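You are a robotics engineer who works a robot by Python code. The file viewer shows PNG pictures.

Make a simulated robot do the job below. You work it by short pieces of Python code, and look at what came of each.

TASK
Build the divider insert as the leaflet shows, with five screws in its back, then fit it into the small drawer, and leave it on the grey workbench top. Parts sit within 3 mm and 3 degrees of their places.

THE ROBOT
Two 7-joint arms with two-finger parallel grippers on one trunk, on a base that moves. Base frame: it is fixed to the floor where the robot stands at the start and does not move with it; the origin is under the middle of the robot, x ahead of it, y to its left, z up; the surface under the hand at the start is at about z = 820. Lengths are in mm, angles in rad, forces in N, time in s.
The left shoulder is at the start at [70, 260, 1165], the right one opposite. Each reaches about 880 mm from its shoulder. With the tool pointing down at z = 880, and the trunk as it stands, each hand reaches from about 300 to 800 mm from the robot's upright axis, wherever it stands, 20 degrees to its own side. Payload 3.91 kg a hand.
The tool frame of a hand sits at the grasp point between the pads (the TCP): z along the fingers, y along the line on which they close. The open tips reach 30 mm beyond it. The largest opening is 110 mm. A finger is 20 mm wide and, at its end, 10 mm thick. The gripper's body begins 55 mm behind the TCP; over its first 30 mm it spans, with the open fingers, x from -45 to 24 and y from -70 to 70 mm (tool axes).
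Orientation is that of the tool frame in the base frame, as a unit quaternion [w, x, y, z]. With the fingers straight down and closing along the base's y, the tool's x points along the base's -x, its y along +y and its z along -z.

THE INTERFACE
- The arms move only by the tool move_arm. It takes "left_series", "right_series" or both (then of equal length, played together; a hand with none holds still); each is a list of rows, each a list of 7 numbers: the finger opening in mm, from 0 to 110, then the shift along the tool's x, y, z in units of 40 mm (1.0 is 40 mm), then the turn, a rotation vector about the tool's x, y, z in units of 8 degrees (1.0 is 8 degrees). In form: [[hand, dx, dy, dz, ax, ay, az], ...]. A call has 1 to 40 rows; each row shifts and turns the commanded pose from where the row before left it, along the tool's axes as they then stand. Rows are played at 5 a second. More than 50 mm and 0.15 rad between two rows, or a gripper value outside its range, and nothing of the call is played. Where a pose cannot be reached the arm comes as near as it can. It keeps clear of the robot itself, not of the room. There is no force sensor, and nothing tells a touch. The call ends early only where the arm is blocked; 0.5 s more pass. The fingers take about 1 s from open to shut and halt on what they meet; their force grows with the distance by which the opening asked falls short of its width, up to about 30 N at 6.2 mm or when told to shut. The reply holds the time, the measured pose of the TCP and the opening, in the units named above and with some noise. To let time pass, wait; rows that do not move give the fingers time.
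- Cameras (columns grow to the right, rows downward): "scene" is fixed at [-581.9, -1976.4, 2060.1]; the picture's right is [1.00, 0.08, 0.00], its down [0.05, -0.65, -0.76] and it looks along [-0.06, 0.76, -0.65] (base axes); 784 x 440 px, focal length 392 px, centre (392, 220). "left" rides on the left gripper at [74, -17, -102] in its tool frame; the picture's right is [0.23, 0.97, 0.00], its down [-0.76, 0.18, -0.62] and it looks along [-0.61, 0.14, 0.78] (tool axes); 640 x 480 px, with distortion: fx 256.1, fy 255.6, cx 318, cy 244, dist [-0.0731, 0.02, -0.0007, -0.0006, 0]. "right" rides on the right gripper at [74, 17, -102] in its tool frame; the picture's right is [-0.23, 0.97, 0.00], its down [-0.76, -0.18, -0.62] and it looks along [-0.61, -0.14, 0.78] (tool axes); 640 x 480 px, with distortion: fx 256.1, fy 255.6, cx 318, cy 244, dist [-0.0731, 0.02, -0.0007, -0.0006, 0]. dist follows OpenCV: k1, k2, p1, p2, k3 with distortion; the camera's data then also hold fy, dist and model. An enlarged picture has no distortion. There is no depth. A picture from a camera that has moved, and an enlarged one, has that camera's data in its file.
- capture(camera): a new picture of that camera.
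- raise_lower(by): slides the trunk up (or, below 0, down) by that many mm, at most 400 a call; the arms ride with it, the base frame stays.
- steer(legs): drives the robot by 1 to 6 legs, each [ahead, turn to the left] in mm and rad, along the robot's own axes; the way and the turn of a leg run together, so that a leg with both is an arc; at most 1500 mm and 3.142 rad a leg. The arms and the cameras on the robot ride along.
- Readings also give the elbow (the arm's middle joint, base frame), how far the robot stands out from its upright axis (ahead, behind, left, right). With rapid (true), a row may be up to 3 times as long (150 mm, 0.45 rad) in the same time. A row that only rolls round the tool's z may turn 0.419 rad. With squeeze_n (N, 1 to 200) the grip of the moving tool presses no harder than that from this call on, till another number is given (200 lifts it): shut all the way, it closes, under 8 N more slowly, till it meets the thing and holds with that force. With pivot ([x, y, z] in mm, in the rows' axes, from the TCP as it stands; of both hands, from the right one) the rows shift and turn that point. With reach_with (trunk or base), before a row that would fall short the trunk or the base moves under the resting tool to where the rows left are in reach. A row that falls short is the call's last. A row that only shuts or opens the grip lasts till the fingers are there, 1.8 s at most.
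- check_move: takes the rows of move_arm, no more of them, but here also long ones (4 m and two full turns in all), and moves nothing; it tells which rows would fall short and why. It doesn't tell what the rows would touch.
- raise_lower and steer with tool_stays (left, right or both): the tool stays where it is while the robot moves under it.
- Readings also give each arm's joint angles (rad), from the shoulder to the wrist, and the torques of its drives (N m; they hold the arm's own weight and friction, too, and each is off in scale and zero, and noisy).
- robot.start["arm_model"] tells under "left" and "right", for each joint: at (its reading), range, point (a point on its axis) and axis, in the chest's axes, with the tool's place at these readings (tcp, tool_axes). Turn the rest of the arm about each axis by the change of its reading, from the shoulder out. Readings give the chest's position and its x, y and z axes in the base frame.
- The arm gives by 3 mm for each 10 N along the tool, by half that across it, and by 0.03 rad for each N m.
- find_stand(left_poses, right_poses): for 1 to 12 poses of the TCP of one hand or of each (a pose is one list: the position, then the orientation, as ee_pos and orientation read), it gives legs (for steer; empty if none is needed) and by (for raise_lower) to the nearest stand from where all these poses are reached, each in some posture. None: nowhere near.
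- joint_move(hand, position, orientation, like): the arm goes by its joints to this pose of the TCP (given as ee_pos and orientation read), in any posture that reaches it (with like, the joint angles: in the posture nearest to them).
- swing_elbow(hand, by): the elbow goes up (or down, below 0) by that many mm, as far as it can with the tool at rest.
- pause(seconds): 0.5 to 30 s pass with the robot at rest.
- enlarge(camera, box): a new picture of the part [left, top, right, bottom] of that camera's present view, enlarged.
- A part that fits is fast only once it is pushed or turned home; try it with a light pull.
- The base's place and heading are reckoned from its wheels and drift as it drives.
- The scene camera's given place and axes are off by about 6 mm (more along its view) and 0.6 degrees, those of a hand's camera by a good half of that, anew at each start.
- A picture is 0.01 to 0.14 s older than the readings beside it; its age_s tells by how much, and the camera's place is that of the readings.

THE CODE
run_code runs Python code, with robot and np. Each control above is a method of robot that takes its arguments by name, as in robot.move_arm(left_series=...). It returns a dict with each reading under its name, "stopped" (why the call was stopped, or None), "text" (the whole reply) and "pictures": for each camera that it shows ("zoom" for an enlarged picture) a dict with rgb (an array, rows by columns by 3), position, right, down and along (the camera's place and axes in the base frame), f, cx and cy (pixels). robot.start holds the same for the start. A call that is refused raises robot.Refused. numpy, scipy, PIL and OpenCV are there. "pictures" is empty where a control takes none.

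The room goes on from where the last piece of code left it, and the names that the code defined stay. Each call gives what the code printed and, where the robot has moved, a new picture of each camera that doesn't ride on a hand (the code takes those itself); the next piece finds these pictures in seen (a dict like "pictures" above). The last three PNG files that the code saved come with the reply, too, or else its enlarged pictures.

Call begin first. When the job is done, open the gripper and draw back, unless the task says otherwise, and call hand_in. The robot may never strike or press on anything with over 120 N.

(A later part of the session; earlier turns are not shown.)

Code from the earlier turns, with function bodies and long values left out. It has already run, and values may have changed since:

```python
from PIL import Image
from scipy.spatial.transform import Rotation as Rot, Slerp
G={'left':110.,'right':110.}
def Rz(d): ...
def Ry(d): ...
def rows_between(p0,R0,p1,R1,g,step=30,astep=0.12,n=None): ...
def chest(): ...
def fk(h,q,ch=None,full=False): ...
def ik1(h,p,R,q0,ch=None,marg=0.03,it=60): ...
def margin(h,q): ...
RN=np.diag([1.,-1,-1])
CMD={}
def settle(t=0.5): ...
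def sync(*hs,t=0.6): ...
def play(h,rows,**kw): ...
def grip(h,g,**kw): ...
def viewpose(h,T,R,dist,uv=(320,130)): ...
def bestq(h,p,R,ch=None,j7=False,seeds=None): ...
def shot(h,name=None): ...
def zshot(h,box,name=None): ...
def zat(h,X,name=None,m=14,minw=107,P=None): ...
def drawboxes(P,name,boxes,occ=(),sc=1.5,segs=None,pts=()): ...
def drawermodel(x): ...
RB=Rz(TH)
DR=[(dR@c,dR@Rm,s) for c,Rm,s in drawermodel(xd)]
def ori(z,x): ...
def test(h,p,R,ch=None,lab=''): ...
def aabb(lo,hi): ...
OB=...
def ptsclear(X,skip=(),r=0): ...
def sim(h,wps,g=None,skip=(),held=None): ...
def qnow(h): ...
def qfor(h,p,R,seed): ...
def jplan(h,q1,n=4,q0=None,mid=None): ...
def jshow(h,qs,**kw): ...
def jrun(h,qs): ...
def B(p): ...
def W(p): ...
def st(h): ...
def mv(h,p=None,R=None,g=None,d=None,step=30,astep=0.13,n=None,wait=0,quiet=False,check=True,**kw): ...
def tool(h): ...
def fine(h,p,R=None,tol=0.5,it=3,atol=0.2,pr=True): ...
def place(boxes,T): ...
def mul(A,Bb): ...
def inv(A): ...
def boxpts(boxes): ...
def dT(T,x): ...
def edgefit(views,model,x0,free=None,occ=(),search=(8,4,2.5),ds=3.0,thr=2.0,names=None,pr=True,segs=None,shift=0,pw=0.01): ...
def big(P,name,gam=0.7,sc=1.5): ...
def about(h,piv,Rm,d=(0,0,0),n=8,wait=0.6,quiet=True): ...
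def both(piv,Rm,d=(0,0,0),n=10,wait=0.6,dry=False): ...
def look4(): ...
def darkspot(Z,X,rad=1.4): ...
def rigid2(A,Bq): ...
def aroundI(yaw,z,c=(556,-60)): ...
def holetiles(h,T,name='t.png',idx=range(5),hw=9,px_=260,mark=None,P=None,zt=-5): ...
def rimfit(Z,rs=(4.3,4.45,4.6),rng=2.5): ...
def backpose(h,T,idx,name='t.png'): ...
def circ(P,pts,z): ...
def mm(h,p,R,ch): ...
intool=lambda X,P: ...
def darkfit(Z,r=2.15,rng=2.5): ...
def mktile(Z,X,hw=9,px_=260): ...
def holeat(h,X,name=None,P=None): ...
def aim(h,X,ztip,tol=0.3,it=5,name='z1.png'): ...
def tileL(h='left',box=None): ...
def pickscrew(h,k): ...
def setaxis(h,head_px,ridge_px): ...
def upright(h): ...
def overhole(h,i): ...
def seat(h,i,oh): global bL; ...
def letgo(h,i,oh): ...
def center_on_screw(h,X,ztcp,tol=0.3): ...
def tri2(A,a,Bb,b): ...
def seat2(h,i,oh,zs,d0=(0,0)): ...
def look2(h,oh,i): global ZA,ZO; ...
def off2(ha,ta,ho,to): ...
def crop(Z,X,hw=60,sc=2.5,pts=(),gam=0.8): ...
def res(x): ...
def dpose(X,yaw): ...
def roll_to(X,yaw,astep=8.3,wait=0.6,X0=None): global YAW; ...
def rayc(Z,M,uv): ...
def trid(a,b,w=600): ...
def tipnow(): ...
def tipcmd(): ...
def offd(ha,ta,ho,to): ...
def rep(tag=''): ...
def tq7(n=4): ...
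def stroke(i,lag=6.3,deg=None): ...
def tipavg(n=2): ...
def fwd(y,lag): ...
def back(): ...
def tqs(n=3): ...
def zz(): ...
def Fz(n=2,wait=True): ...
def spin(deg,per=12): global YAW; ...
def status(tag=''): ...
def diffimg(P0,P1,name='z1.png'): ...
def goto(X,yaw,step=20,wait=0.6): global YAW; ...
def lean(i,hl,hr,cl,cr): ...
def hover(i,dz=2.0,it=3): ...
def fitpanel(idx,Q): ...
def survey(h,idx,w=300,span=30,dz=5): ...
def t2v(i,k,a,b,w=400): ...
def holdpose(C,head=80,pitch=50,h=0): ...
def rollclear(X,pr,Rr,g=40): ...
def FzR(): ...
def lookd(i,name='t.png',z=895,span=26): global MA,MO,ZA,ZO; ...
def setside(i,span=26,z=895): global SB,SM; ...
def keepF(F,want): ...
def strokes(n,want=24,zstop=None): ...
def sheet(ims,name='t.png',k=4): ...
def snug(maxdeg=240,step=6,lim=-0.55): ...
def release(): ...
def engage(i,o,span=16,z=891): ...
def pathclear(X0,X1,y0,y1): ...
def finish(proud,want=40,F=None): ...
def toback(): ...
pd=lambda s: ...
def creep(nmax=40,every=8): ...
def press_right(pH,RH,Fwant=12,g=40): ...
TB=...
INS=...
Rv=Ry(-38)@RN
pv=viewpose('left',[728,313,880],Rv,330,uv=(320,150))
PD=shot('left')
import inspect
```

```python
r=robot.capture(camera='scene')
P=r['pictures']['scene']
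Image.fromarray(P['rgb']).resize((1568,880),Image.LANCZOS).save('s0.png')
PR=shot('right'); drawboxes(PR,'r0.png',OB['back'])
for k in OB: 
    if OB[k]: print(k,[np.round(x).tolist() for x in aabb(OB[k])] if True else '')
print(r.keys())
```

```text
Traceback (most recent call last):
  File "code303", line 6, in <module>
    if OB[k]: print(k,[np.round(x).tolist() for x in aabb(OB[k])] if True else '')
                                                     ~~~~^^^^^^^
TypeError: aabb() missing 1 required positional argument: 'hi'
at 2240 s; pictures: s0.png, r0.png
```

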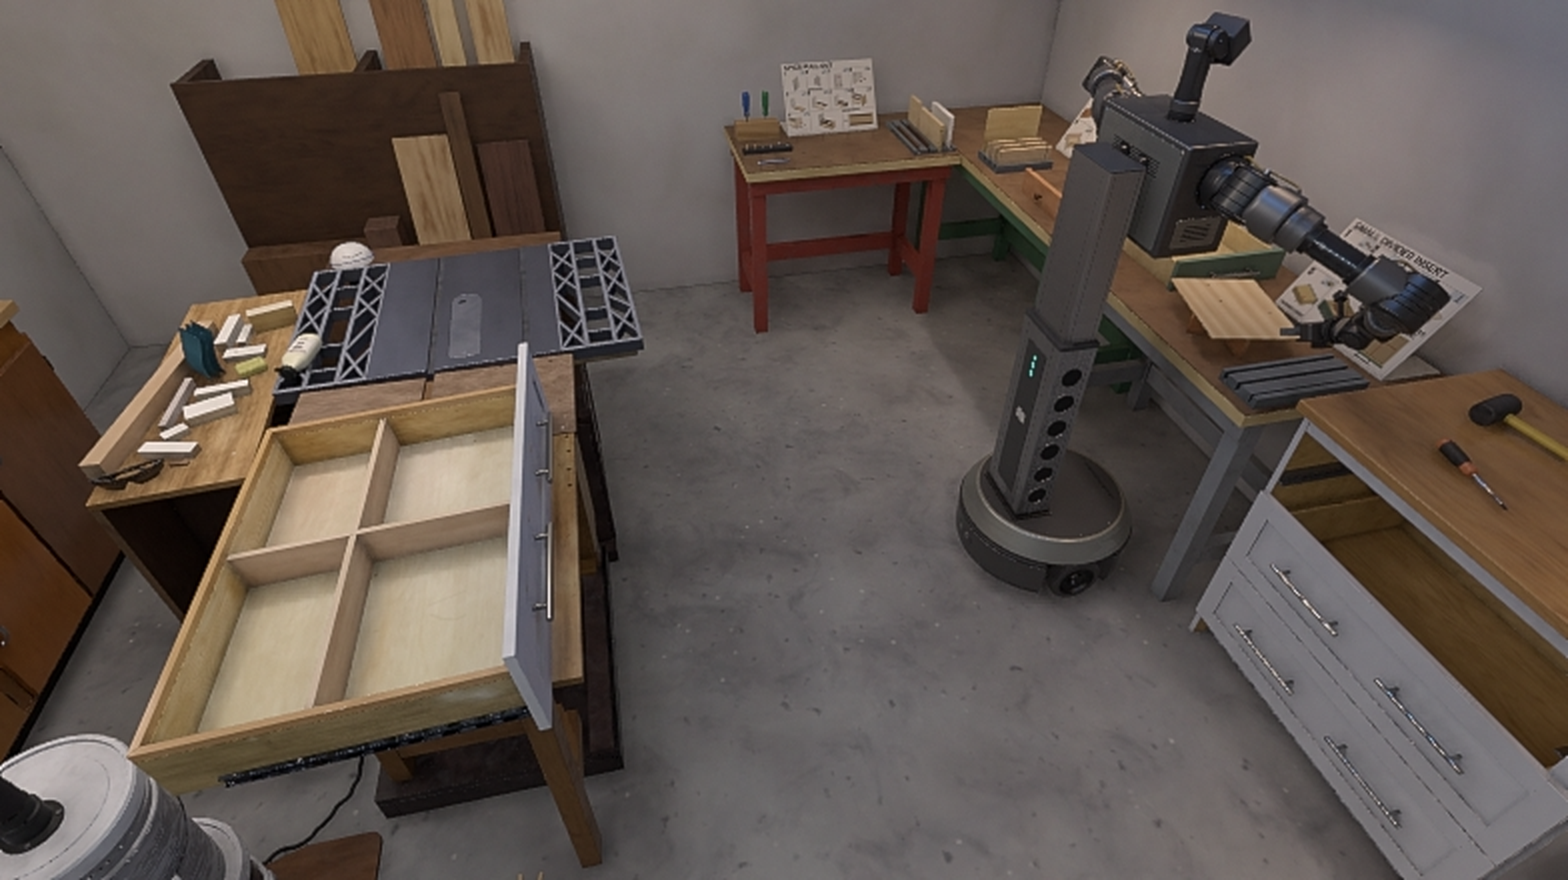

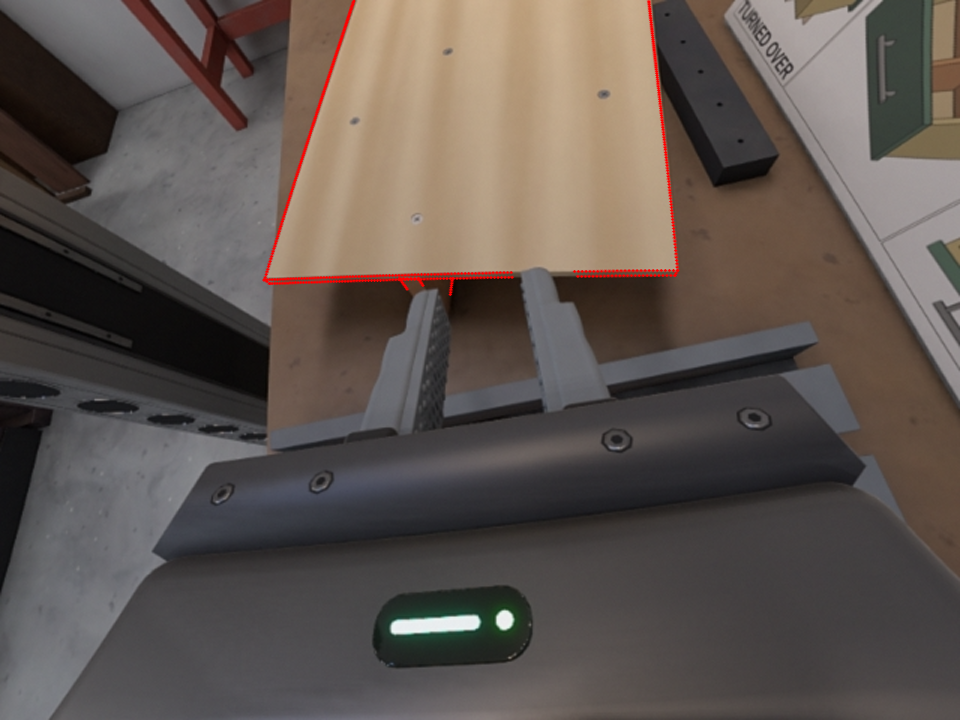

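```python
c0,C0=chest()
print(B(c0), [B(fk(h,qnow(h),None,True)[2][i]).round() for h in('left','right') for i in (1,)])
def chs(du=0,dz=0,dv=0,yaw=0): return (c0+RB@np.array([du,dv,dz]),Rz(yaw)@C0)
GRa=np.array([[1,0,0],[0,0,-1],[0,1,0.]]);GRb=GRa@Rz(180)
def gpose(T,x,y,GR): return mul(T,(np.array([x,y,-2.5]),GR))
for nm,GR in (('a',GRa),('b',GRb)):
    p,R=gpose(TB,3,97,GR);print(nm,p.round(),R.round(2).tolist())
    for h in ('right','left'):
        for du in (0,-60,-120):
            for dz in (0,-100):
                test(h,p.round(),R,chs(du,dz),f'{du} {dz}')
                test(h,(p-R[:,2]*75).round(),R,chs(du,dz),f'   pre')
```

```text
[ 143.356  -68.447 1364.1  ] [array([ 213.,  192., 1364.]), array([ 213., -329., 1364.])]
a [477. -49. 888.] [[-0.24, -0.0, 0.97], [-0.97, 0.0, -0.24], [0.0, -1.0, -0.0]]
0 0 right [477. -49. 888.] m 0.06 [-0.22 -0.35 -1.04  1.03  1.41  0.43 -1.3 ] elbow [ 154. -175. 1022.] wrist [226.  22. 919.]
   pre right [404. -31. 888.] none
0 -100 right [477. -49. 888.] m 0.14 [-0.29 -0.26 -1.15  1.56  1.33  0.34 -1.76] elbow [ 123. -203.  917.] wrist [220.  10. 913.]
   pre right [404. -31. 888.] m 0.11 [-0.45 -0.29 -1.21  1.53  1.36  0.5  -1.72] elbow [  69. -192.  941.] wrist [152.  26. 925.]
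-60 0 right [477. -49. 888.] m 0.05 [-0.06 -0.36 -1.06  0.92  1.41  0.29 -1.26] elbow [ 148. -171. 1019.] wrist [222.  22. 909.]
   pre right [404. -31. 888.] none
-60 -100 right [477. -49. 888.] m 0.12 [-0.14 -0.28 -1.11  1.49  1.33  0.22 -1.73] elbow [ 117. -198.  909.] wrist [219.  13. 904.]
   pre right [404. -31. 888.] m 0.1 [-0.31 -0.31 -1.17  1.51  1.34  0.38 -1.74] elbow [  57. -188.  925.] wrist [149.  28. 916.]
-120 0 right [477. -49. 888.] m 0.02 [ 0.12 -0.39 -1.12  0.71  1.44  0.13 -1.12] elbow [ 147. -160. 1028.] wrist [219.  20. 897.]
   pre right [404. -31. 888.] none
-120 -100 right [477. -49. 888.] m 0.11 [ 0.02 -0.29 -1.09  1.38  1.35  0.09 -1.67] elbow [ 115. -195.  910.] wrist [218.  15. 895.]
   pre right [404. -31. 888.] m 0.08 [-0.14 -0.31 -1.16  1.43  1.38  0.23 -1.71] elbow [  56. -185.  915.] wrist [146.  31. 906.]
0 0 left [477. -49. 888.] m 0.53 [-0.25  0.13 -1.1   1.56  0.88  0.28  1.65] elbow [132. 213. 994.] wrist [220.  13. 909.]
   pre left [404. -31. 888.] m 0.58 [-0.41  0.18 -1.09  1.62  0.88  0.41  1.61] elbow [  74.  231. 1013.] wrist [150.  31. 919.]
0 -100 left [477. -49. 888.] m 0.55 [-0.27  0.18 -1.16  1.96  0.89  0.07  1.37] elbow [124. 231. 897.] wrist [218.  17. 893.]
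   pre left [404. -31. 888.] m 0.5 [-0.41  0.26 -1.24  2.02  0.96  0.21  1.34] elbow [ 74. 259. 917.] wrist [147.  37. 904.]
-60 0 left [477. -49. 888.] m 0.53 [-0.11  0.13 -1.11  1.5   0.89  0.18  1.73] elbow [126. 211. 986.] wrist [218.  13. 902.]
   pre left [404. -31. 888.] m 0.57 [-0.3   0.17 -1.06  1.61  0.85  0.31  1.64] elbow [ 55. 228. 999.] wrist [148.  31. 911.]
-60 -100 left [477. -49. 888.] m 0.55 [-0.16  0.15 -1.08  1.9   0.84 -0.03  1.44] elbow [108. 222. 888.] wrist [217.  15. 886.]
   pre left [404. -31. 888.] m 0.51 [-0.29  0.23 -1.17  2.    0.91  0.08  1.38] elbow [ 56. 251. 902.] wrist [145.  35. 894.]
-120 0 left [477. -49. 888.] m 0.52 [ 0.07  0.13 -1.2   1.38  0.95  0.07  1.86] elbow [130. 210. 987.] wrist [217.  14. 894.]
   pre left [404. -31. 888.] m 0.57 [-0.16  0.16 -1.08  1.55  0.86  0.2   1.71] elbow [ 48. 227. 989.] wrist [145.  31. 904.]
-120 -100 left [477. -49. 888.] m 0.56 [ 0.    0.15 -1.09  1.81  0.85 -0.12  1.55] elbow [109. 222. 886.] wrist [218.  15. 879.]
   pre left [404. -31. 888.] m 0.57 [-0.17  0.21 -1.11  1.95  0.87 -0.02  1.45] elbow [ 42. 244. 892.] wrist [144.  34. 886.]
b [477. -49. 888.] [[0.24, 0.0, 0.97], [0.97, 0.0, -0.24], [-0.0, 1.0, -0.0]]
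0 0 right [477. -49. 888.] m 0.06 [-0.22 -0.35 -1.04  1.03  1.41  0.43  1.84] elbow [ 154. -175. 1022.] wrist [226.  22. 919.]
   pre right [404. -31. 888.] none
0 -100 right [477. -49. 888.] m 0.14 [-0.29 -0.26 -1.15  1.56  1.33  0.34  1.38] elbow [ 124. -203.  917.] wrist [220.  10. 913.]
   pre right [404. -31. 888.] m 0.1 [-0.47 -0.3  -1.18  1.54  1.32  0.53  1.4 ] elbow [  63. -191.  944.] wrist [153.  25. 926.]
-60 0 right [477. -49. 888.] m 0.05 [-0.06 -0.36 -1.06  0.92  1.41  0.29  1.89] elbow [ 148. -171. 1019.] wrist [222.  22. 909.]
   pre right [404. -31. 888.] none
-60 -100 right [477. -49. 888.] m 0.12 [-0.15 -0.28 -1.1   1.5   1.32  0.22  1.4 ] elbow [ 115. -198.  910.] wrist [219.  12. 905.]
   pre right [404. -31. 888.] m 0.09 [-0.32 -0.31 -1.16  1.51  1.34  0.38  1.4 ] elbow [  56. -187.  926.] wrist [149.  27. 917.]
-120 0 right [477. -49. 888.] m 0.02 [ 0.12 -0.39 -1.12  0.71  1.44  0.13  2.02] elbow [ 147. -160. 1028.] wrist [219.  20. 897.]
   pre right [404. -31. 888.] none
-120 -100 right [477. -49. 888.] m 0.11 [ 0.02 -0.29 -1.09  1.38  1.34  0.1   1.47] elbow [ 114. -195.  910.] wrist [218.  15. 895.]
   pre right [404. -31. 888.] m 0.08 [-0.17 -0.32 -1.12  1.44  1.34  0.27  1.42] elbow [  48. -182.  917.] wrist [146.  30. 908.]
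0 0 left [477. -49. 888.] m 0.54 [-0.23  0.14 -1.14  1.55  0.93  0.26 -1.47] elbow [140. 217. 992.] wrist [220.  13. 908.]
   pre left [404. -31. 888.] m 0.57 [-0.43  0.17 -1.06  1.63  0.84  0.42 -1.55] elbow [  68.  229. 1015.] wrist [151.  32. 920.]
0 -100 left [477. -49. 888.] m 0.55 [-0.28  0.17 -1.13  1.96  0.87  0.07 -1.78] elbow [119. 229. 898.] wrist [218.  17. 893.]
   pre left [404. -31. 888.] m 0.5 [-0.41  0.26 -1.24  2.02  0.95  0.21 -1.8 ] elbow [ 74. 259. 917.] wrist [147.  37. 904.]
-60 0 left [477. -49. 888.] m 0.53 [-0.11  0.12 -1.11  1.5   0.89  0.18 -1.42] elbow [125. 211. 986.] wrist [218.  14. 902.]
   pre left [404. -31. 888.] m 0.57 [-0.31  0.16 -1.05  1.61  0.84  0.31 -1.51] elbow [ 54. 227. 999.] wrist [148.  32. 912.]
-60 -100 left [477. -49. 888.] m 0.57 [-0.13  0.17 -1.12  1.9   0.88 -0.04 -1.69] elbow [116. 227. 888.] wrist [217.  16. 885.]
   pre left [404. -31. 888.] m 0.51 [-0.3   0.23 -1.16  2.    0.9   0.09 -1.76] elbow [ 53. 250. 903.] wrist [145.  35. 895.]
-120 0 left [477. -49. 888.] m 0.52 [ 0.05  0.12 -1.17  1.39  0.92  0.09 -1.3 ] elbow [125. 209. 986.] wrist [217.  14. 895.]
   pre left [404. -31. 888.] m 0.57 [-0.15  0.17 -1.08  1.55  0.87  0.2  -1.43] elbow [ 49. 227. 989.] wrist [145.  31. 903.]
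-120 -100 left [477. -49. 888.] m 0.56 [ 0.04  0.17 -1.14  1.8   0.9  -0.14 -1.58] elbow [120. 228. 887.] wrist [218.  16. 877.]
   pre left [404. -31. 888.] m 0.57 [-0.16  0.22 -1.12  1.94  0.89 -0.03 -1.69] elbow [ 46. 246. 891.] wrist [144.  34. 886.]
at 2240 s; pictures: none, as the robot has not moved
```

```python
def hp(head,pitch,roll=0): return Rz(head)@Ry(-(90-pitch))@RN@Rz(roll)
print(hp(-14,0,-90).round(2), hp(-14,0,90).round(2))
pG,RG=gpose(TB,3,97,GRb)
sim('right',[((545,-345,1010),hp(88,32)),((500,-420,1090),hp(70,25))])
for k in ('strip','leaflet','rack','drivers','chest','wall'):
    X=np.vstack([boxpts([b]) if False else b[0]+(np.array([[i,j,k_] for i in(-.5,.5) for j in(-.5,.5) for k_ in(-.5,.5)])*b[2])@b[1].T for b in OB[k]]);print(k,X.min(0).round(),X.max(0).round())
qa=test('left',np.array([430,40,1000.]),RG)
qs=jplan('left',qa,n=4,mid=(0,60,60));jshow('left',qs)
```

```text
[[ 0.24  0.    0.97]
 [ 0.97 -0.   -0.24]
 [ 0.    1.   -0.  ]] [[-0.24 -0.    0.97]
 [-0.97 -0.   -0.24]
 [ 0.   -1.   -0.  ]]
[ 545. -345. 1010.] hand (62.2, 'chest') arm (58.6, 'chest') load  other 547 q [ 1.16  1.21 -1.79  1.91 -0.4   0.48 -2.43] e 0
[ 500. -420. 1090.] hand (82.3, 'chest') arm (110.8, 'chest') load  other 579 q [ 1.12  1.61 -1.77  2.13 -0.18  0.51 -2.28] e 0
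every row is in reach
strip [ 733. -164.  820.] [775.  40. 850.]
leaflet [ 806. -402.  816.] [ 944.   22. 1100.]
rack [ 392. -428.  820.] [ 731. -290.  853.]
drivers [530. 505. 820.] [ 710.  600. 1016.]
chest [  425. -1500.     0.] [1000. -485.  950.]
wall [ 1000. -2000.     0.] [2000. 2000. 3000.]
 left [ 430.   40. 1000.] m 0.36 [-0.28  0.46 -1.32  2.15  1.09  0.12 -1.71] elbow [ 122.  334. 1024.] wrist [ 171.  106. 1009.]
[ 576.  291. 1086.] z [ 0.69 -0.28 -0.67] hand (119.4, 'drawer') arm (239.0, 'drivers') load  other 513 mid [ 594.  298. 1063.] q1 [ 1.28  1.48 -1.78  2.39 -0.31 -0.58 -1.02]
[ 531.  236. 1086.] z [ 0.69 -0.57 -0.44] hand (108.7, 'drawer') arm (237.9, 'drivers') load  other 475 mid [ 551.  254. 1078.] q1 [ 0.75  1.51 -1.63  2.41  0.27 -0.26 -1.25]
[ 481.  147. 1055.] z [ 0.8  -0.6  -0.05] hand (74.1, 'drawer') arm (192.0, 'table') load  other 416 mid [ 510.  173. 1069.] q1 [ 0.1   1.11 -1.46  2.35  0.84  0.01 -1.48]
[ 430.   40. 1000.] z [ 0.97 -0.24  0.  ] hand (45.9, 'back') arm (151.0, 'table') load  other 310 mid [ 460.   89. 1023.] q1 [-0.28  0.46 -1.32  2.15  1.09  0.12 -1.71]
at 2240 s; pictures: scene
```

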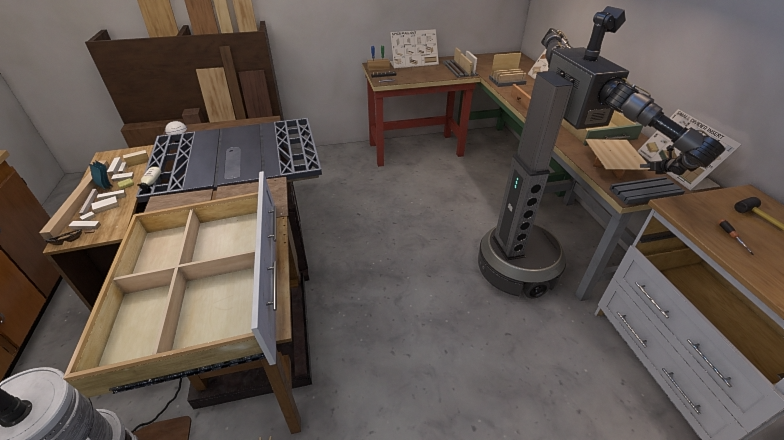

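```python
def corners(bs,n=3):
    g=np.linspace(-.5,.5,n);U=np.array([[i,j,k] for i in g for j in g for k in (-.5,.5)])
    return np.vstack([b[0]+(U*b[2])@b[1].T for b in bs])
GLI=(np.array([3,97,-2.5]),GRb)       # left tool in the insert frame
HELD=corners(place(INS,inv(GLI)),5)
def pathsim(h,q,p0,R0,wps,held=None,ch=None,skip=('back','load'),pr=True):
    mm=9;cl=(1e9,'');ca=cl;dc=1e9;cc=B((ch or chest())[0])
    for p1,R1 in wps:
        p1=np.array(p1,float);sl=Slerp([0,1],Rot.from_matrix([R0,R1]));m1=9
        for t in np.linspace(0,1,7)[1:]:
            p=p0+(p1-p0)*t;R=sl(t).as_matrix();q,e=ik1(h,W(p),RB@R,q,ch,marg=0.2,it=15)
            if e>0: q,e=ik1(h,W(p),RB@R,q,ch,marg=0.02,it=25)
            m1=min(m1,margin(h,q).min() if e==0 else -e)
            if held is not None:
                X=p+held@R.T;cl=min(cl,ptsclear(X,skip));dc=min(dc,np.linalg.norm(np.maximum(abs(X-cc)-[160,200,200],0),axis=1).min())
        mm=min(mm,m1)
        if pr: print(p1.round(),'m',round(m1,2),q.round(2),'load',cl,'chest',round(dc),'elbow',B(fk(h,q,ch,True)[2][3]).round())
        p0,R0=p1,R1
    return round(mm,2),cl,round(dc),q.round(2)
qg=np.array([-0.23,0.14,-1.14,1.55,0.93,0.26,-1.47])
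for P_,hd,pt in [((560,0,1120),-30,40),((580,20,1160),-30,55),((560,50,1130),-45,45),((560,0,1100),-30,-40),((560,0,1060),-30,0),((600,50,1160),-45,60)]:
    w=[(pG+[0,0,80],RG),(np.r_[P_[:2],1050],hp(hd,0,-90)),(P_,hp(hd,pt,-90)),(P_,hp(hd,pt,0)),(P_,hp(hd,pt,90)),((520,40,1000),hp(-45,0,90))]
    print(P_,hd,pt,pathsim('left',qg,pG,RG,w[:1],pr=False)[0],pathsim('left',qg,pG+[0,0,80],RG,w,HELD,pr=False))
```

```text
(560, 0, 1120) -30 40 0.52 (np.float64(-0.39), (33.2, 'table'), 144, array([ 1.4 , -0.01, -2.55,  2.21, -1.45, -1.99, -1.04]))
(580, 20, 1160) -30 55 0.52 (np.float64(-0.45), (29.6, 'drawer'), 133, array([ 1.4 , -0.01, -2.55,  2.21, -1.45, -1.99, -1.04]))
(560, 50, 1130) -45 45 0.52 (np.float64(-0.5), (38.3, 'drawer'), 119, array([ 1.4 , -0.01, -2.55,  2.21, -1.45, -1.99, -1.04]))
(560, 0, 1100) -30 -40 0.52 (np.float64(-0.72), (51.7, 'drawer'), 112, array([ 0.86,  0.42, -2.55,  1.06,  1.45,  0.15, -2.98]))
(560, 0, 1060) -30 0 0.52 (np.float64(-0.77), (47.6, 'drawer'), 161, array([ 0.86,  0.42, -2.55,  1.06,  1.45,  0.15, -2.98]))
(600, 50, 1160) -45 60 0.52 (np.float64(-0.45), (15.4, 'drawer'), 139, array([ 1.4 , -0.01, -2.55,  2.21, -1.45, -1.99, -1.04]))
at 2240 s; pictures: none, as the robot has not moved
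```

```python
mv('right',(545,-345,1010),hp(88,32));mv('right',(500,-420,1090),hp(70,25))
grip('left',40)
qa=test('left',np.array([410,40,1010.]),RG)
qs=jplan('left',qa,n=4,mid=(0,60,60));jshow('left',qs)
jrun('left',qs)
PL=shot('left');drawboxes(PL,'l0.png',OB['back']);PR=shot('right');drawboxes(PR,'r0.png',OB['back'])
```

```text
R B [ 547.6 -343.3 1011.2] x [0.02 0.54 0.84] z [ 0.029  0.843 -0.537] w 30.3 err [2.6 1.7 1.2] [-0.47 -0.15  0.1 ] q [ 1.16  1.21 -1.78  1.92 -0.42  0.48 -2.43]
R B [ 500.4 -421.1 1088.9] x [0.14 0.4  0.91] z [ 0.309  0.851 -0.424] w 30.3 err [ 0.4 -1.1 -1.1] [-0.08 -0.02  0.06] q [ 1.09  1.61 -1.73  2.13 -0.18  0.51 -2.27]
 left [ 410.   40. 1010.] m 0.31 [-0.32  0.47 -1.37  2.2   1.11  0.15 -1.76] elbow [ 110.  337. 1028.] wrist [ 152.  107. 1022.]
[ 571.  291. 1087.] z [ 0.69 -0.29 -0.67] hand (125.2, 'drawer') arm (239.1, 'drivers') load  other 632 mid [ 591.  297. 1062.] q1 [ 1.28  1.5  -1.78  2.4  -0.31 -0.58 -1.03]
[ 521.  236. 1089.] z [ 0.68 -0.61 -0.41] hand (130.7, 'drawer') arm (236.9, 'drivers') load  other 577 mid [ 544.  253. 1079.] q1 [ 0.73  1.53 -1.64  2.41  0.29 -0.19 -1.27]
[ 466.  147. 1062.] z [ 0.8  -0.6  -0.04] hand (117.5, 'drawer') arm (198.3, 'table') load  other 496 mid [ 497.  172. 1075.] q1 [ 0.08  1.12 -1.49  2.39  0.87  0.04 -1.52]
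[ 410.   40. 1010.] z [ 0.97 -0.24 -0.  ] hand (94.4, 'back') arm (165.6, 'table') load  other 411 mid [ 442.   89. 1031.] q1 [-0.32  0.47 -1.37  2.2   1.11  0.15 -1.76]
L B [ 571.7  290.9 1087.9] x [0.73 0.26 0.63] z [ 0.684 -0.289 -0.67 ] w 39.7 err [ 0.5 -0.1  0.6] [-0.04  0.19 -0.09] q [ 1.29  1.49 -1.8   2.4  -0.3  -0.58 -1.03]
L B [ 523.8  236.2 1092.5] x [0.72 0.43 0.54] z [ 0.674 -0.611 -0.416] w 39.7 err [1.1 0.4 0.5] [-0.04  0.13 -0.11] q [ 1.02  1.54 -1.91  2.42  0.28 -0.19 -1.25]
L B [ 466.5  147.2 1058.7] x [0.59 0.76 0.27] z [ 0.797 -0.603 -0.038] w 39.7 err [ 0.  -0.   1.1] [-0.01  0.09 -0.1 ] q [ 0.1   1.12 -1.52  2.4   0.87  0.03 -1.52]
L B [ 410.1   40.2 1005.4] x [ 0.25  0.97 -0.  ] z [ 0.969 -0.245  0.003] w 39.7 err [-0.4  0.3  0. ] [-0.21 -0.13 -0.18] q [-0.3   0.48 -1.38  2.2   1.12  0.15 -1.75]
at 2252 s; pictures: scene, l0.png, r0.png
```

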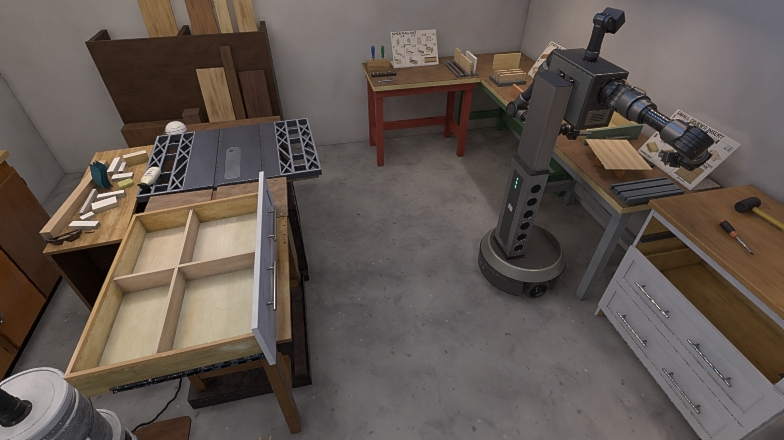

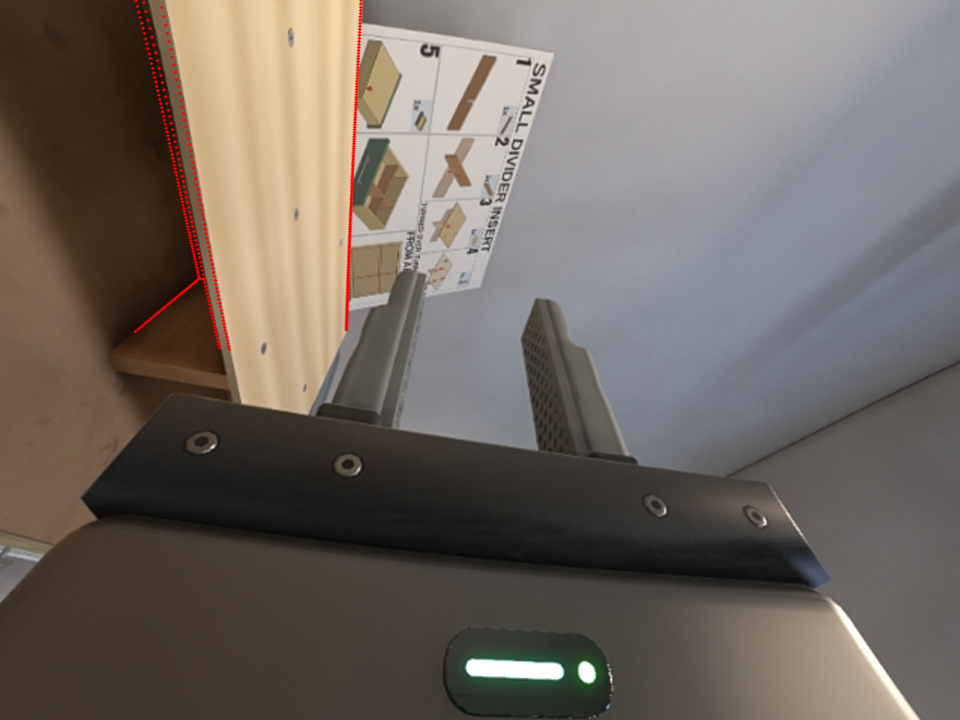

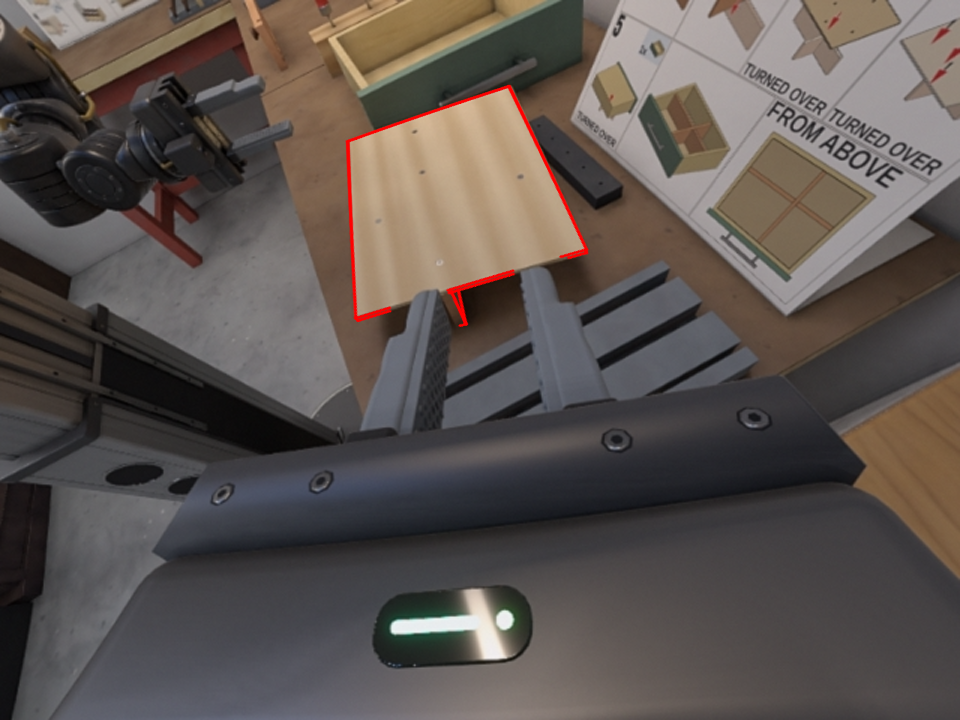

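```python
def chk(h,wps,pr=True):
    pc,Rc=CMD[h];rows=[];idx=[]
    for p1,R1 in wps:
        rows+=rows_between(pc,Rc,W(p1),RB@R1,G[h],120,0.4);pc,Rc=W(p1),RB@R1;idx.append(len(rows))
    t=robot.check_move(**{h+'_series':rows})['text']
    if pr: print(idx,t[:400])
    return t
def loadclear(p0,R0,wps,held,skip=('back','load')):
    cl=(1e9,'')
    for p1,R1 in wps:
        p1=np.array(p1,float);sl=Slerp([0,1],Rot.from_matrix([R0,R1]))
        for t in np.linspace(0,1,9)[1:]: cl=min(cl,ptsclear(p0+(p1-p0)*t+held@sl(t).as_matrix().T,skip))
        p0,R0=p1,R1
    return cl
for P_,hd,pt in [((540,-40,1140),-30,40),((560,-40,1180),-30,55),((540,-30,1150),-45,45),((540,-40,1100),-30,-40),((540,-40,1060),-30,0),((540,-40,1110),-30,25)]:
    w=[(pG+[0,0,100],RG),(np.r_[P_[:2],1050],hp(hd,0,-90)),(P_,hp(hd,pt,-90)),(P_,hp(hd,pt,0)),(P_,hp(hd,pt,90)),((490,0,1020),hp(-45,0,90))]
    print(P_,hd,pt,loadclear(pG+[0,0,100],RG,w,HELD));chk('left',w)
chk('left',[(pG-RG[:,2]*80+[0,0,60],RG),(pG-RG[:,2]*80,RG),(pG,RG),(pG+[0,0,100],RG)])
```

```text
(540, -40, 1140) -30 40 (53.2, 'table')
[1, 2, 4, 8, 12, 14] left hand would fall short: row 4, 5, 6, 7, 8, 9, 10, 11, 12, 13, 14 (row 4: the arm would meet the robot's body; short by 43.0 mm and 0.332 rad; another posture of the arm reaches the last pose; with reach_with the robot looks for a place from which the rows are in reach)
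(560, -40, 1180) -30 55 (57.3, 'drawer')
[1, 2, 5, 9, 13, 16] left hand would fall short: row 4, 5, 6, 7, 8, 9, 10, 11, 12, 13, 14, 15, 16 (row 4: the arm would meet the robot's body; short by 32.0 mm and 0.227 rad; another posture of the arm reaches the last pose; with reach_with the robot looks for a place from which the rows are in reach)
(540, -30, 1150) -45 45 (57.3, 'drawer')
[1, 3, 5, 9, 13, 15] left hand would fall short: row 5, 6, 7, 8, 9, 10, 11, 12, 13, 14, 15 (row 5: joint 4 at its end (1 is at the shoulder); short by 34.0 mm and 0.279 rad; another posture of the arm reaches the last pose; with reach_with the robot looks for a place from which the rows are in reach)
(540, -40, 1100) -30 -40 (57.3, 'drawer')
[1, 2, 4, 8, 12, 14] left hand would fall short: row 9, 10, 11, 12, 13, 14 (row 9: joint 5, 7 at its end (1 is at the shoulder); short by 1.0 mm and 0.192 rad; another posture of the arm reaches the last pose; with reach_with the robot looks for a place from which the rows are in reach)
(540, -40, 1060) -30 0 (48.0, 'strip')
[1, 2, 3, 7, 11, 12] left hand would fall short: row 7, 8, 9, 10, 11, 12 (row 7: joint 7 at its end (1 is at the shoulder); short by 1.0 mm and 0.157 rad; another posture of the arm reaches the last pose; with reach_with the robot looks for a place from which the rows are in reach)
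(540, -40, 1110) -30 25 (49.4, 'strip')
[1, 2, 4, 8, 12, 14] left hand would fall short: row 4, 5, 6, 7, 8, 9, 10, 11, 12, 13, 14 (row 4: the arm would meet the robot's body; short by 11.0 mm and 0.087 rad; another posture of the arm reaches the last pose; with reach_with the robot looks for a place from which the rows are in reach)
[1, 2, 3, 4] every row is in reach
at 2252 s; pictures: scene
```

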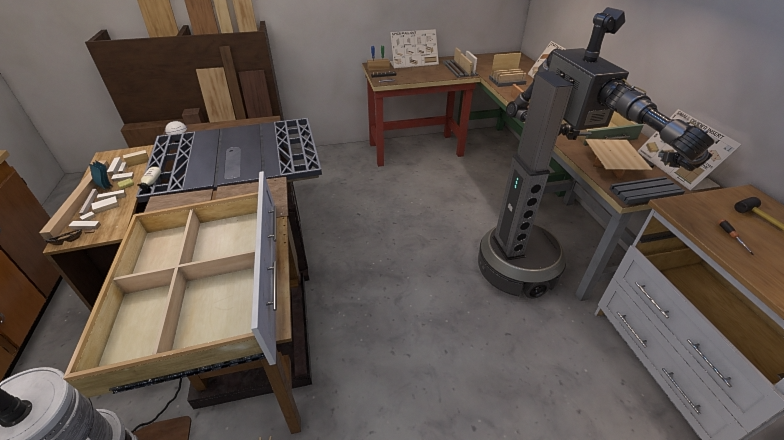

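```python
for P_,hd,pt in [((600,-40,1160),-60,45),((620,-20,1180),-70,55),((620,-40,1150),-45,40),((600,0,1170),-80,50),((540,-40,1100),-30,-45),((540,-40,1120),-35,-60),((540,-40,1060),-30,0),((600,-40,1120),-45,25)]:
    w=[(pG+[0,0,100],RG),(np.r_[P_[:2],1050],hp(hd,0,-90)),(P_,hp(hd,pt,-90)),(P_,hp(hd,pt,-180)),(P_,hp(hd,pt,90)),((520,0,1030),hp(-45,0,90))]
    print(P_,hd,pt,loadclear(pG+[0,0,100],RG,w,HELD));chk('left',w)
```

```text
(600, -40, 1160) -60 45 (45.5, 'leaflet')
[1, 4, 6, 10, 14, 17] left hand would fall short: row 13, 14, 15 (row 13: joint 5, 7 at its end (1 is at the shoulder); short by 1.0 mm and 0.262 rad; another posture of the arm reaches the last pose; with reach_with the robot looks for a place from which the rows are in reach)
(620, -20, 1180) -70 55 (45.3, 'leaflet')
[1, 4, 7, 11, 15, 18] left hand would fall short: row 14, 15, 16, 17 (row 14: joint 5, 7 at its end (1 is at the shoulder); short by 1.0 mm and 0.052 rad; another posture of the arm reaches the last pose; with reach_with the robot looks for a place from which the rows are in reach)
(620, -40, 1150) -45 40 (11.7, 'leaflet')
[1, 3, 5, 9, 13, 15] left hand would fall short: row 11, 12, 13, 14 (row 11: joint 5, 7 at its end (1 is at the shoulder); short by 2.0 mm and 0.122 rad; another posture of the arm reaches the last pose; with reach_with the robot looks for a place from which the rows are in reach)
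(600, 0, 1170) -80 50 (57.3, 'drawer')
[1, 4, 7, 11, 15, 18] left hand would fall short: row 15, 16 (row 15: joint 5, 7 at its end (1 is at the shoulder); short by 1.0 mm and 0.209 rad; another posture of the arm reaches the last pose; with reach_with the robot looks for a place from which the rows are in reach)
(540, -40, 1100) -30 -45 (57.3, 'drawer')
[1, 2, 4, 8, 12, 15] every row is in reach
(540, -40, 1120) -35 -60 (57.3, 'drawer')
[1, 2, 5, 9, 13, 16] every row is in reach
(540, -40, 1060) -30 0 (42.0, 'strip')
[1, 2, 3, 7, 11, 12] every row is in reach
(600, -40, 1120) -45 25 (31.1, 'leaflet')
[1, 3, 5, 9, 13, 15] every row is in reach
at 2252 s; pictures: scene
```

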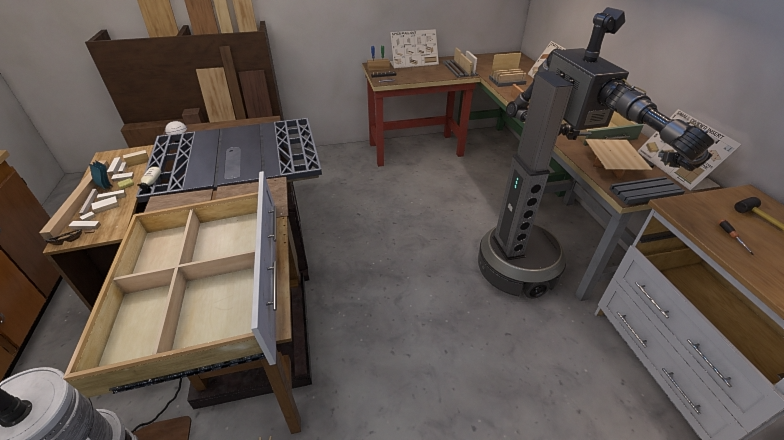

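```python
pre=pG-RG[:,2]*85
sim('left',[(pre+[0,0,60],RG),(pre,RG)])
mv('left',pre+[0,0,60],RG);mv('left',pre,RG,wait=0.6)
PL=shot('left');PR=shot('right')
x=edgefit([PL,PR],lambda x:place(INS,dT(TB,x)),np.zeros(6),free=[0,1,2,5],names=['l0.png','r0.png'],shift=0.3)
print(chest()[0])
```

```text
[395. -28. 948.] hand (38.5, 'back') arm (141.7, 'table') load  other 361 q [-0.31  0.28 -1.38  1.87  1.13  0.24 -1.65] e 0
[395. -28. 888.] hand (18.0, 'table') arm (109.3, 'table') load  other 363 q [-0.31  0.23 -1.32  1.6   1.13  0.33 -1.45] e 0
every row is in reach
L B [395.6 -29.5 948.1] x [ 0.24  0.97 -0.  ] z [ 0.97  -0.244  0.004] w 39.7 err [ 1.  -1.2  0.6] [-0.17 -0.19 -0.12] q [-0.32  0.28 -1.37  1.87  1.11  0.25 -1.66]
L B [394.8 -28.8 888.2] x [ 0.25  0.97 -0.  ] z [ 0.969 -0.247  0.001] w 39.7 err [ 0.2 -0.5  0.7] [-0.18 -0.01 -0.29] q [-0.32  0.23 -1.3   1.62  1.1   0.34 -1.46]
fit [ 1.99 -0.26 -0.49  0.    0.   -0.49] n 725 med px 0.19 [[0.4, -1.0, -0.0], [-0.4, 1.0, 0.0]]
[ 156.1  -25.7 1359. ]
at 2255 s; pictures: scene, l0.png, r0.png
```

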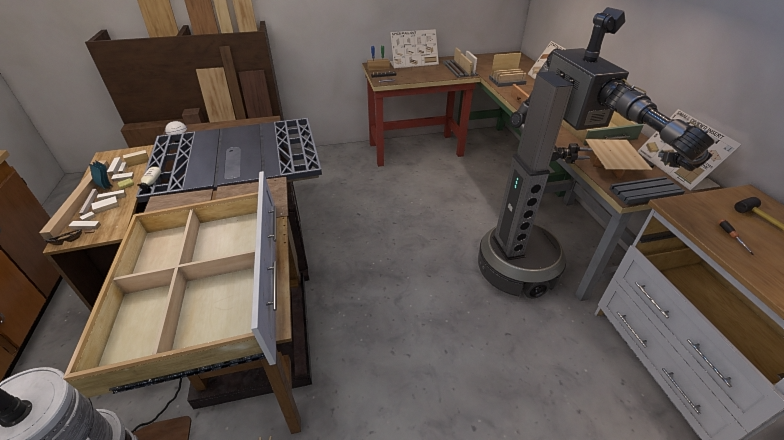

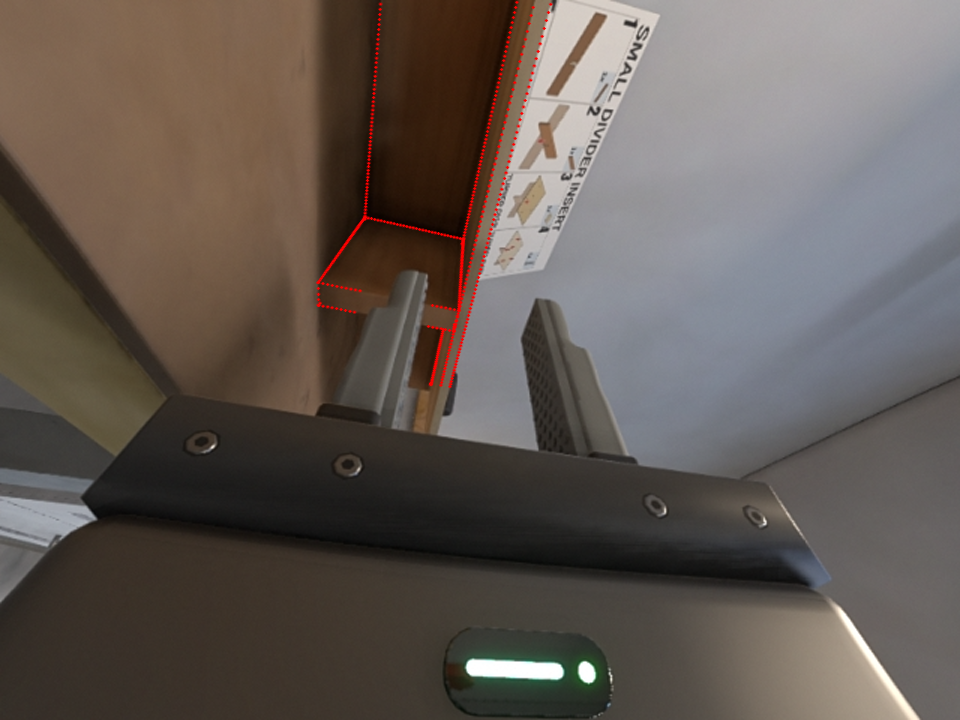

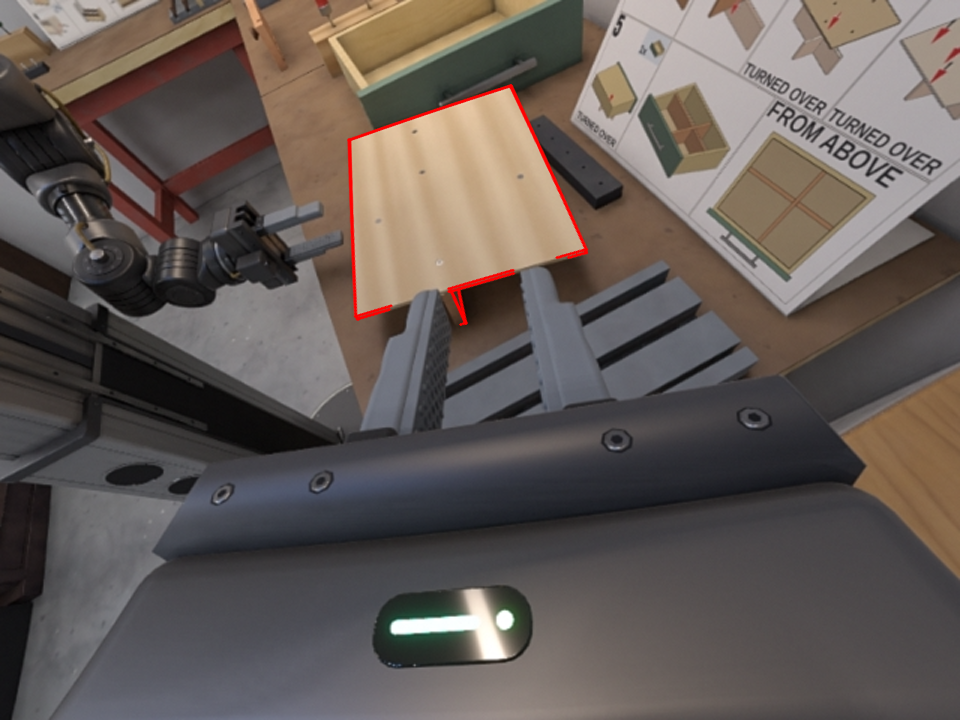

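```python
TB=dT(TB,x*np.array([1,1,0,0,0,1]));OB['back']=place(INS,TB)
GLI=(np.array([3,90,-2.5]),GRb);pG,RG=mul(TB,GLI)
grip('left',28)
mv('left',pG-RG[:,2]*70,RG,step=15);fine('left',pG-RG[:,2]*70,RG,tol=0.8,atol=0.3)
mv('left',d=RG[:,2]*70,step=10,wait=0.6)
fine('left',pG,RG,tol=0.6,atol=0.25)
PL=shot('left');PR=shot('right')
x=edgefit([PL,PR],lambda x:place(INS,dT(TB,x)),np.zeros(6),free=[0,1,2,5],names=['l0.png','r0.png'],shift=0.3)
```

```text
L B [419.3 -33.5 888.6] x [ 0.25  0.97 -0.  ] z [ 0.968 -0.251  0.001] w 27.5 err [ 1.1 -0.9  1.1] [-0.18 -0.01 -0.03] q [-0.28  0.21 -1.28  1.61  1.07  0.3  -1.46]
fine left 1 [-0.01  0.37 -0.29] [ 0.15  0.07 -0.17]
L B [485.1 -49.5 886.9] x [0.25 0.97 0.01] z [ 0.967 -0.254  0.002] w 27.5 err [ 0.3 -0.6 -0.4] [ 0.16 -0.2  -0.12] q [-0.16  0.17 -1.24  1.56  1.01  0.2  -1.44]
fine left 3 [-0.4   0.62  1.05] [-0.36  0.16 -0.26]
fit [-0.25 -0.09 -0.49  0.    0.    0.07] n 599 med px 0.21 [[0.3, -1.3, -0.1], [-0.3, 1.3, 0.1]]
at 2265 s; pictures: scene, l0.png, r0.png
```

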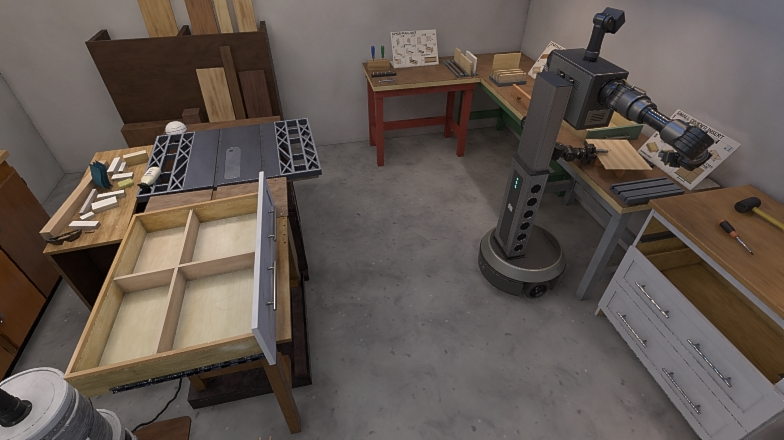

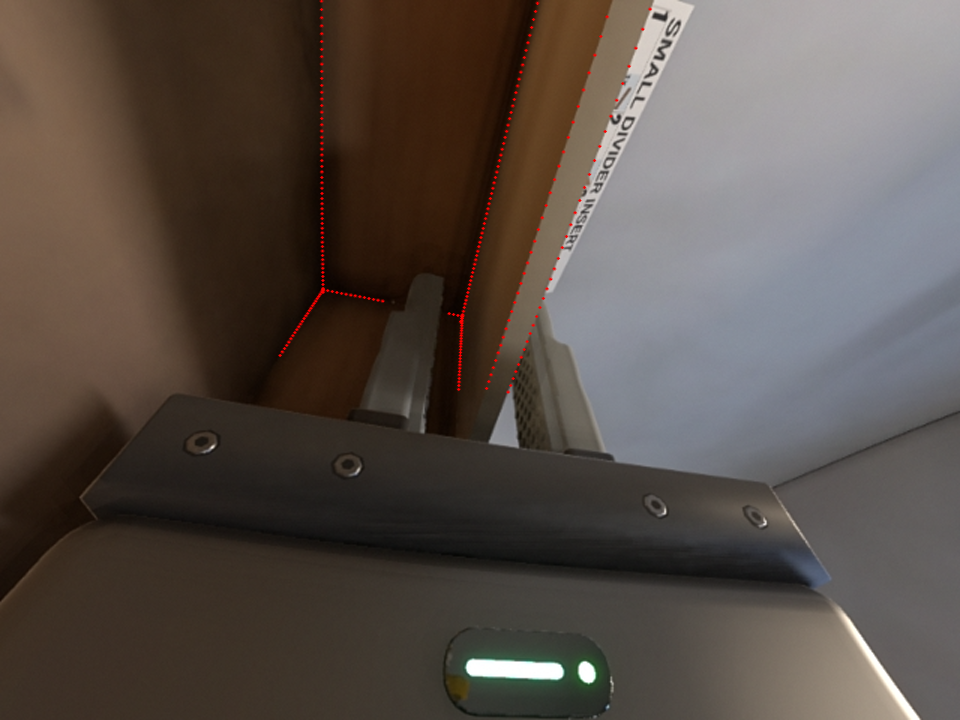

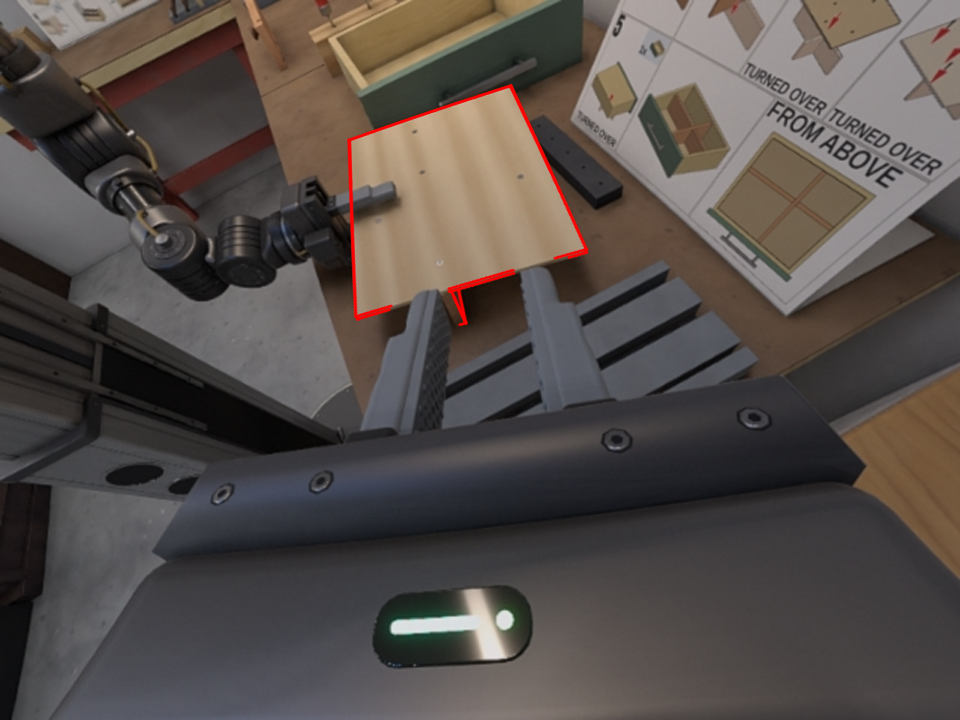

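```python
grip('left',14,squeeze_n=200);grip('left',0);settle(0.8);st('left')
mv('left',d=(0,0,25),n=8,wait=0.8)
def inhand(h,GI,views,names=None,free=None,search=(10,5,2.5),shift=0.3):
    P=[v for v in views if v['h']==h][0];T=mul((P['tp'],P['tR']),inv(GI))
    x=edgefit(views,lambda x:place(INS,dT(T,x)),np.zeros(6),free=free,names=names,search=search,shift=shift)
    return dT(T,x)
PL=shot('left');PR=shot('right')
T1=inhand('left',GLI,[PL,PR],['l0.png','r0.png'])
```

```text
L B [485.9 -49.6 887.5] x [0.25 0.97 0.  ] z [ 0.969 -0.246  0.   ] w 4.8 err [ 0.2 -0.4 -0.1] [0.03 0.1  0.12] q [-0.16  0.16 -1.24  1.55  1.02  0.2  -1.44]
L B [485.3 -49.2 910.6] x [0.25 0.97 0.  ] z [ 0.969 -0.246 -0.004] w 4.8 err [-0.4  0.  -2. ] [0.09 0.32 0.12] q [-0.16  0.18 -1.25  1.66  1.02  0.15 -1.51]
fit [-0.03  0.12  0.27 -0.16 -0.12 -0.19] n 664 med px 0.26 [[-0.3, -1.3, 0.1], [0.3, 1.3, -0.1]]
at 2270 s; pictures: scene, l0.png, r0.png
```

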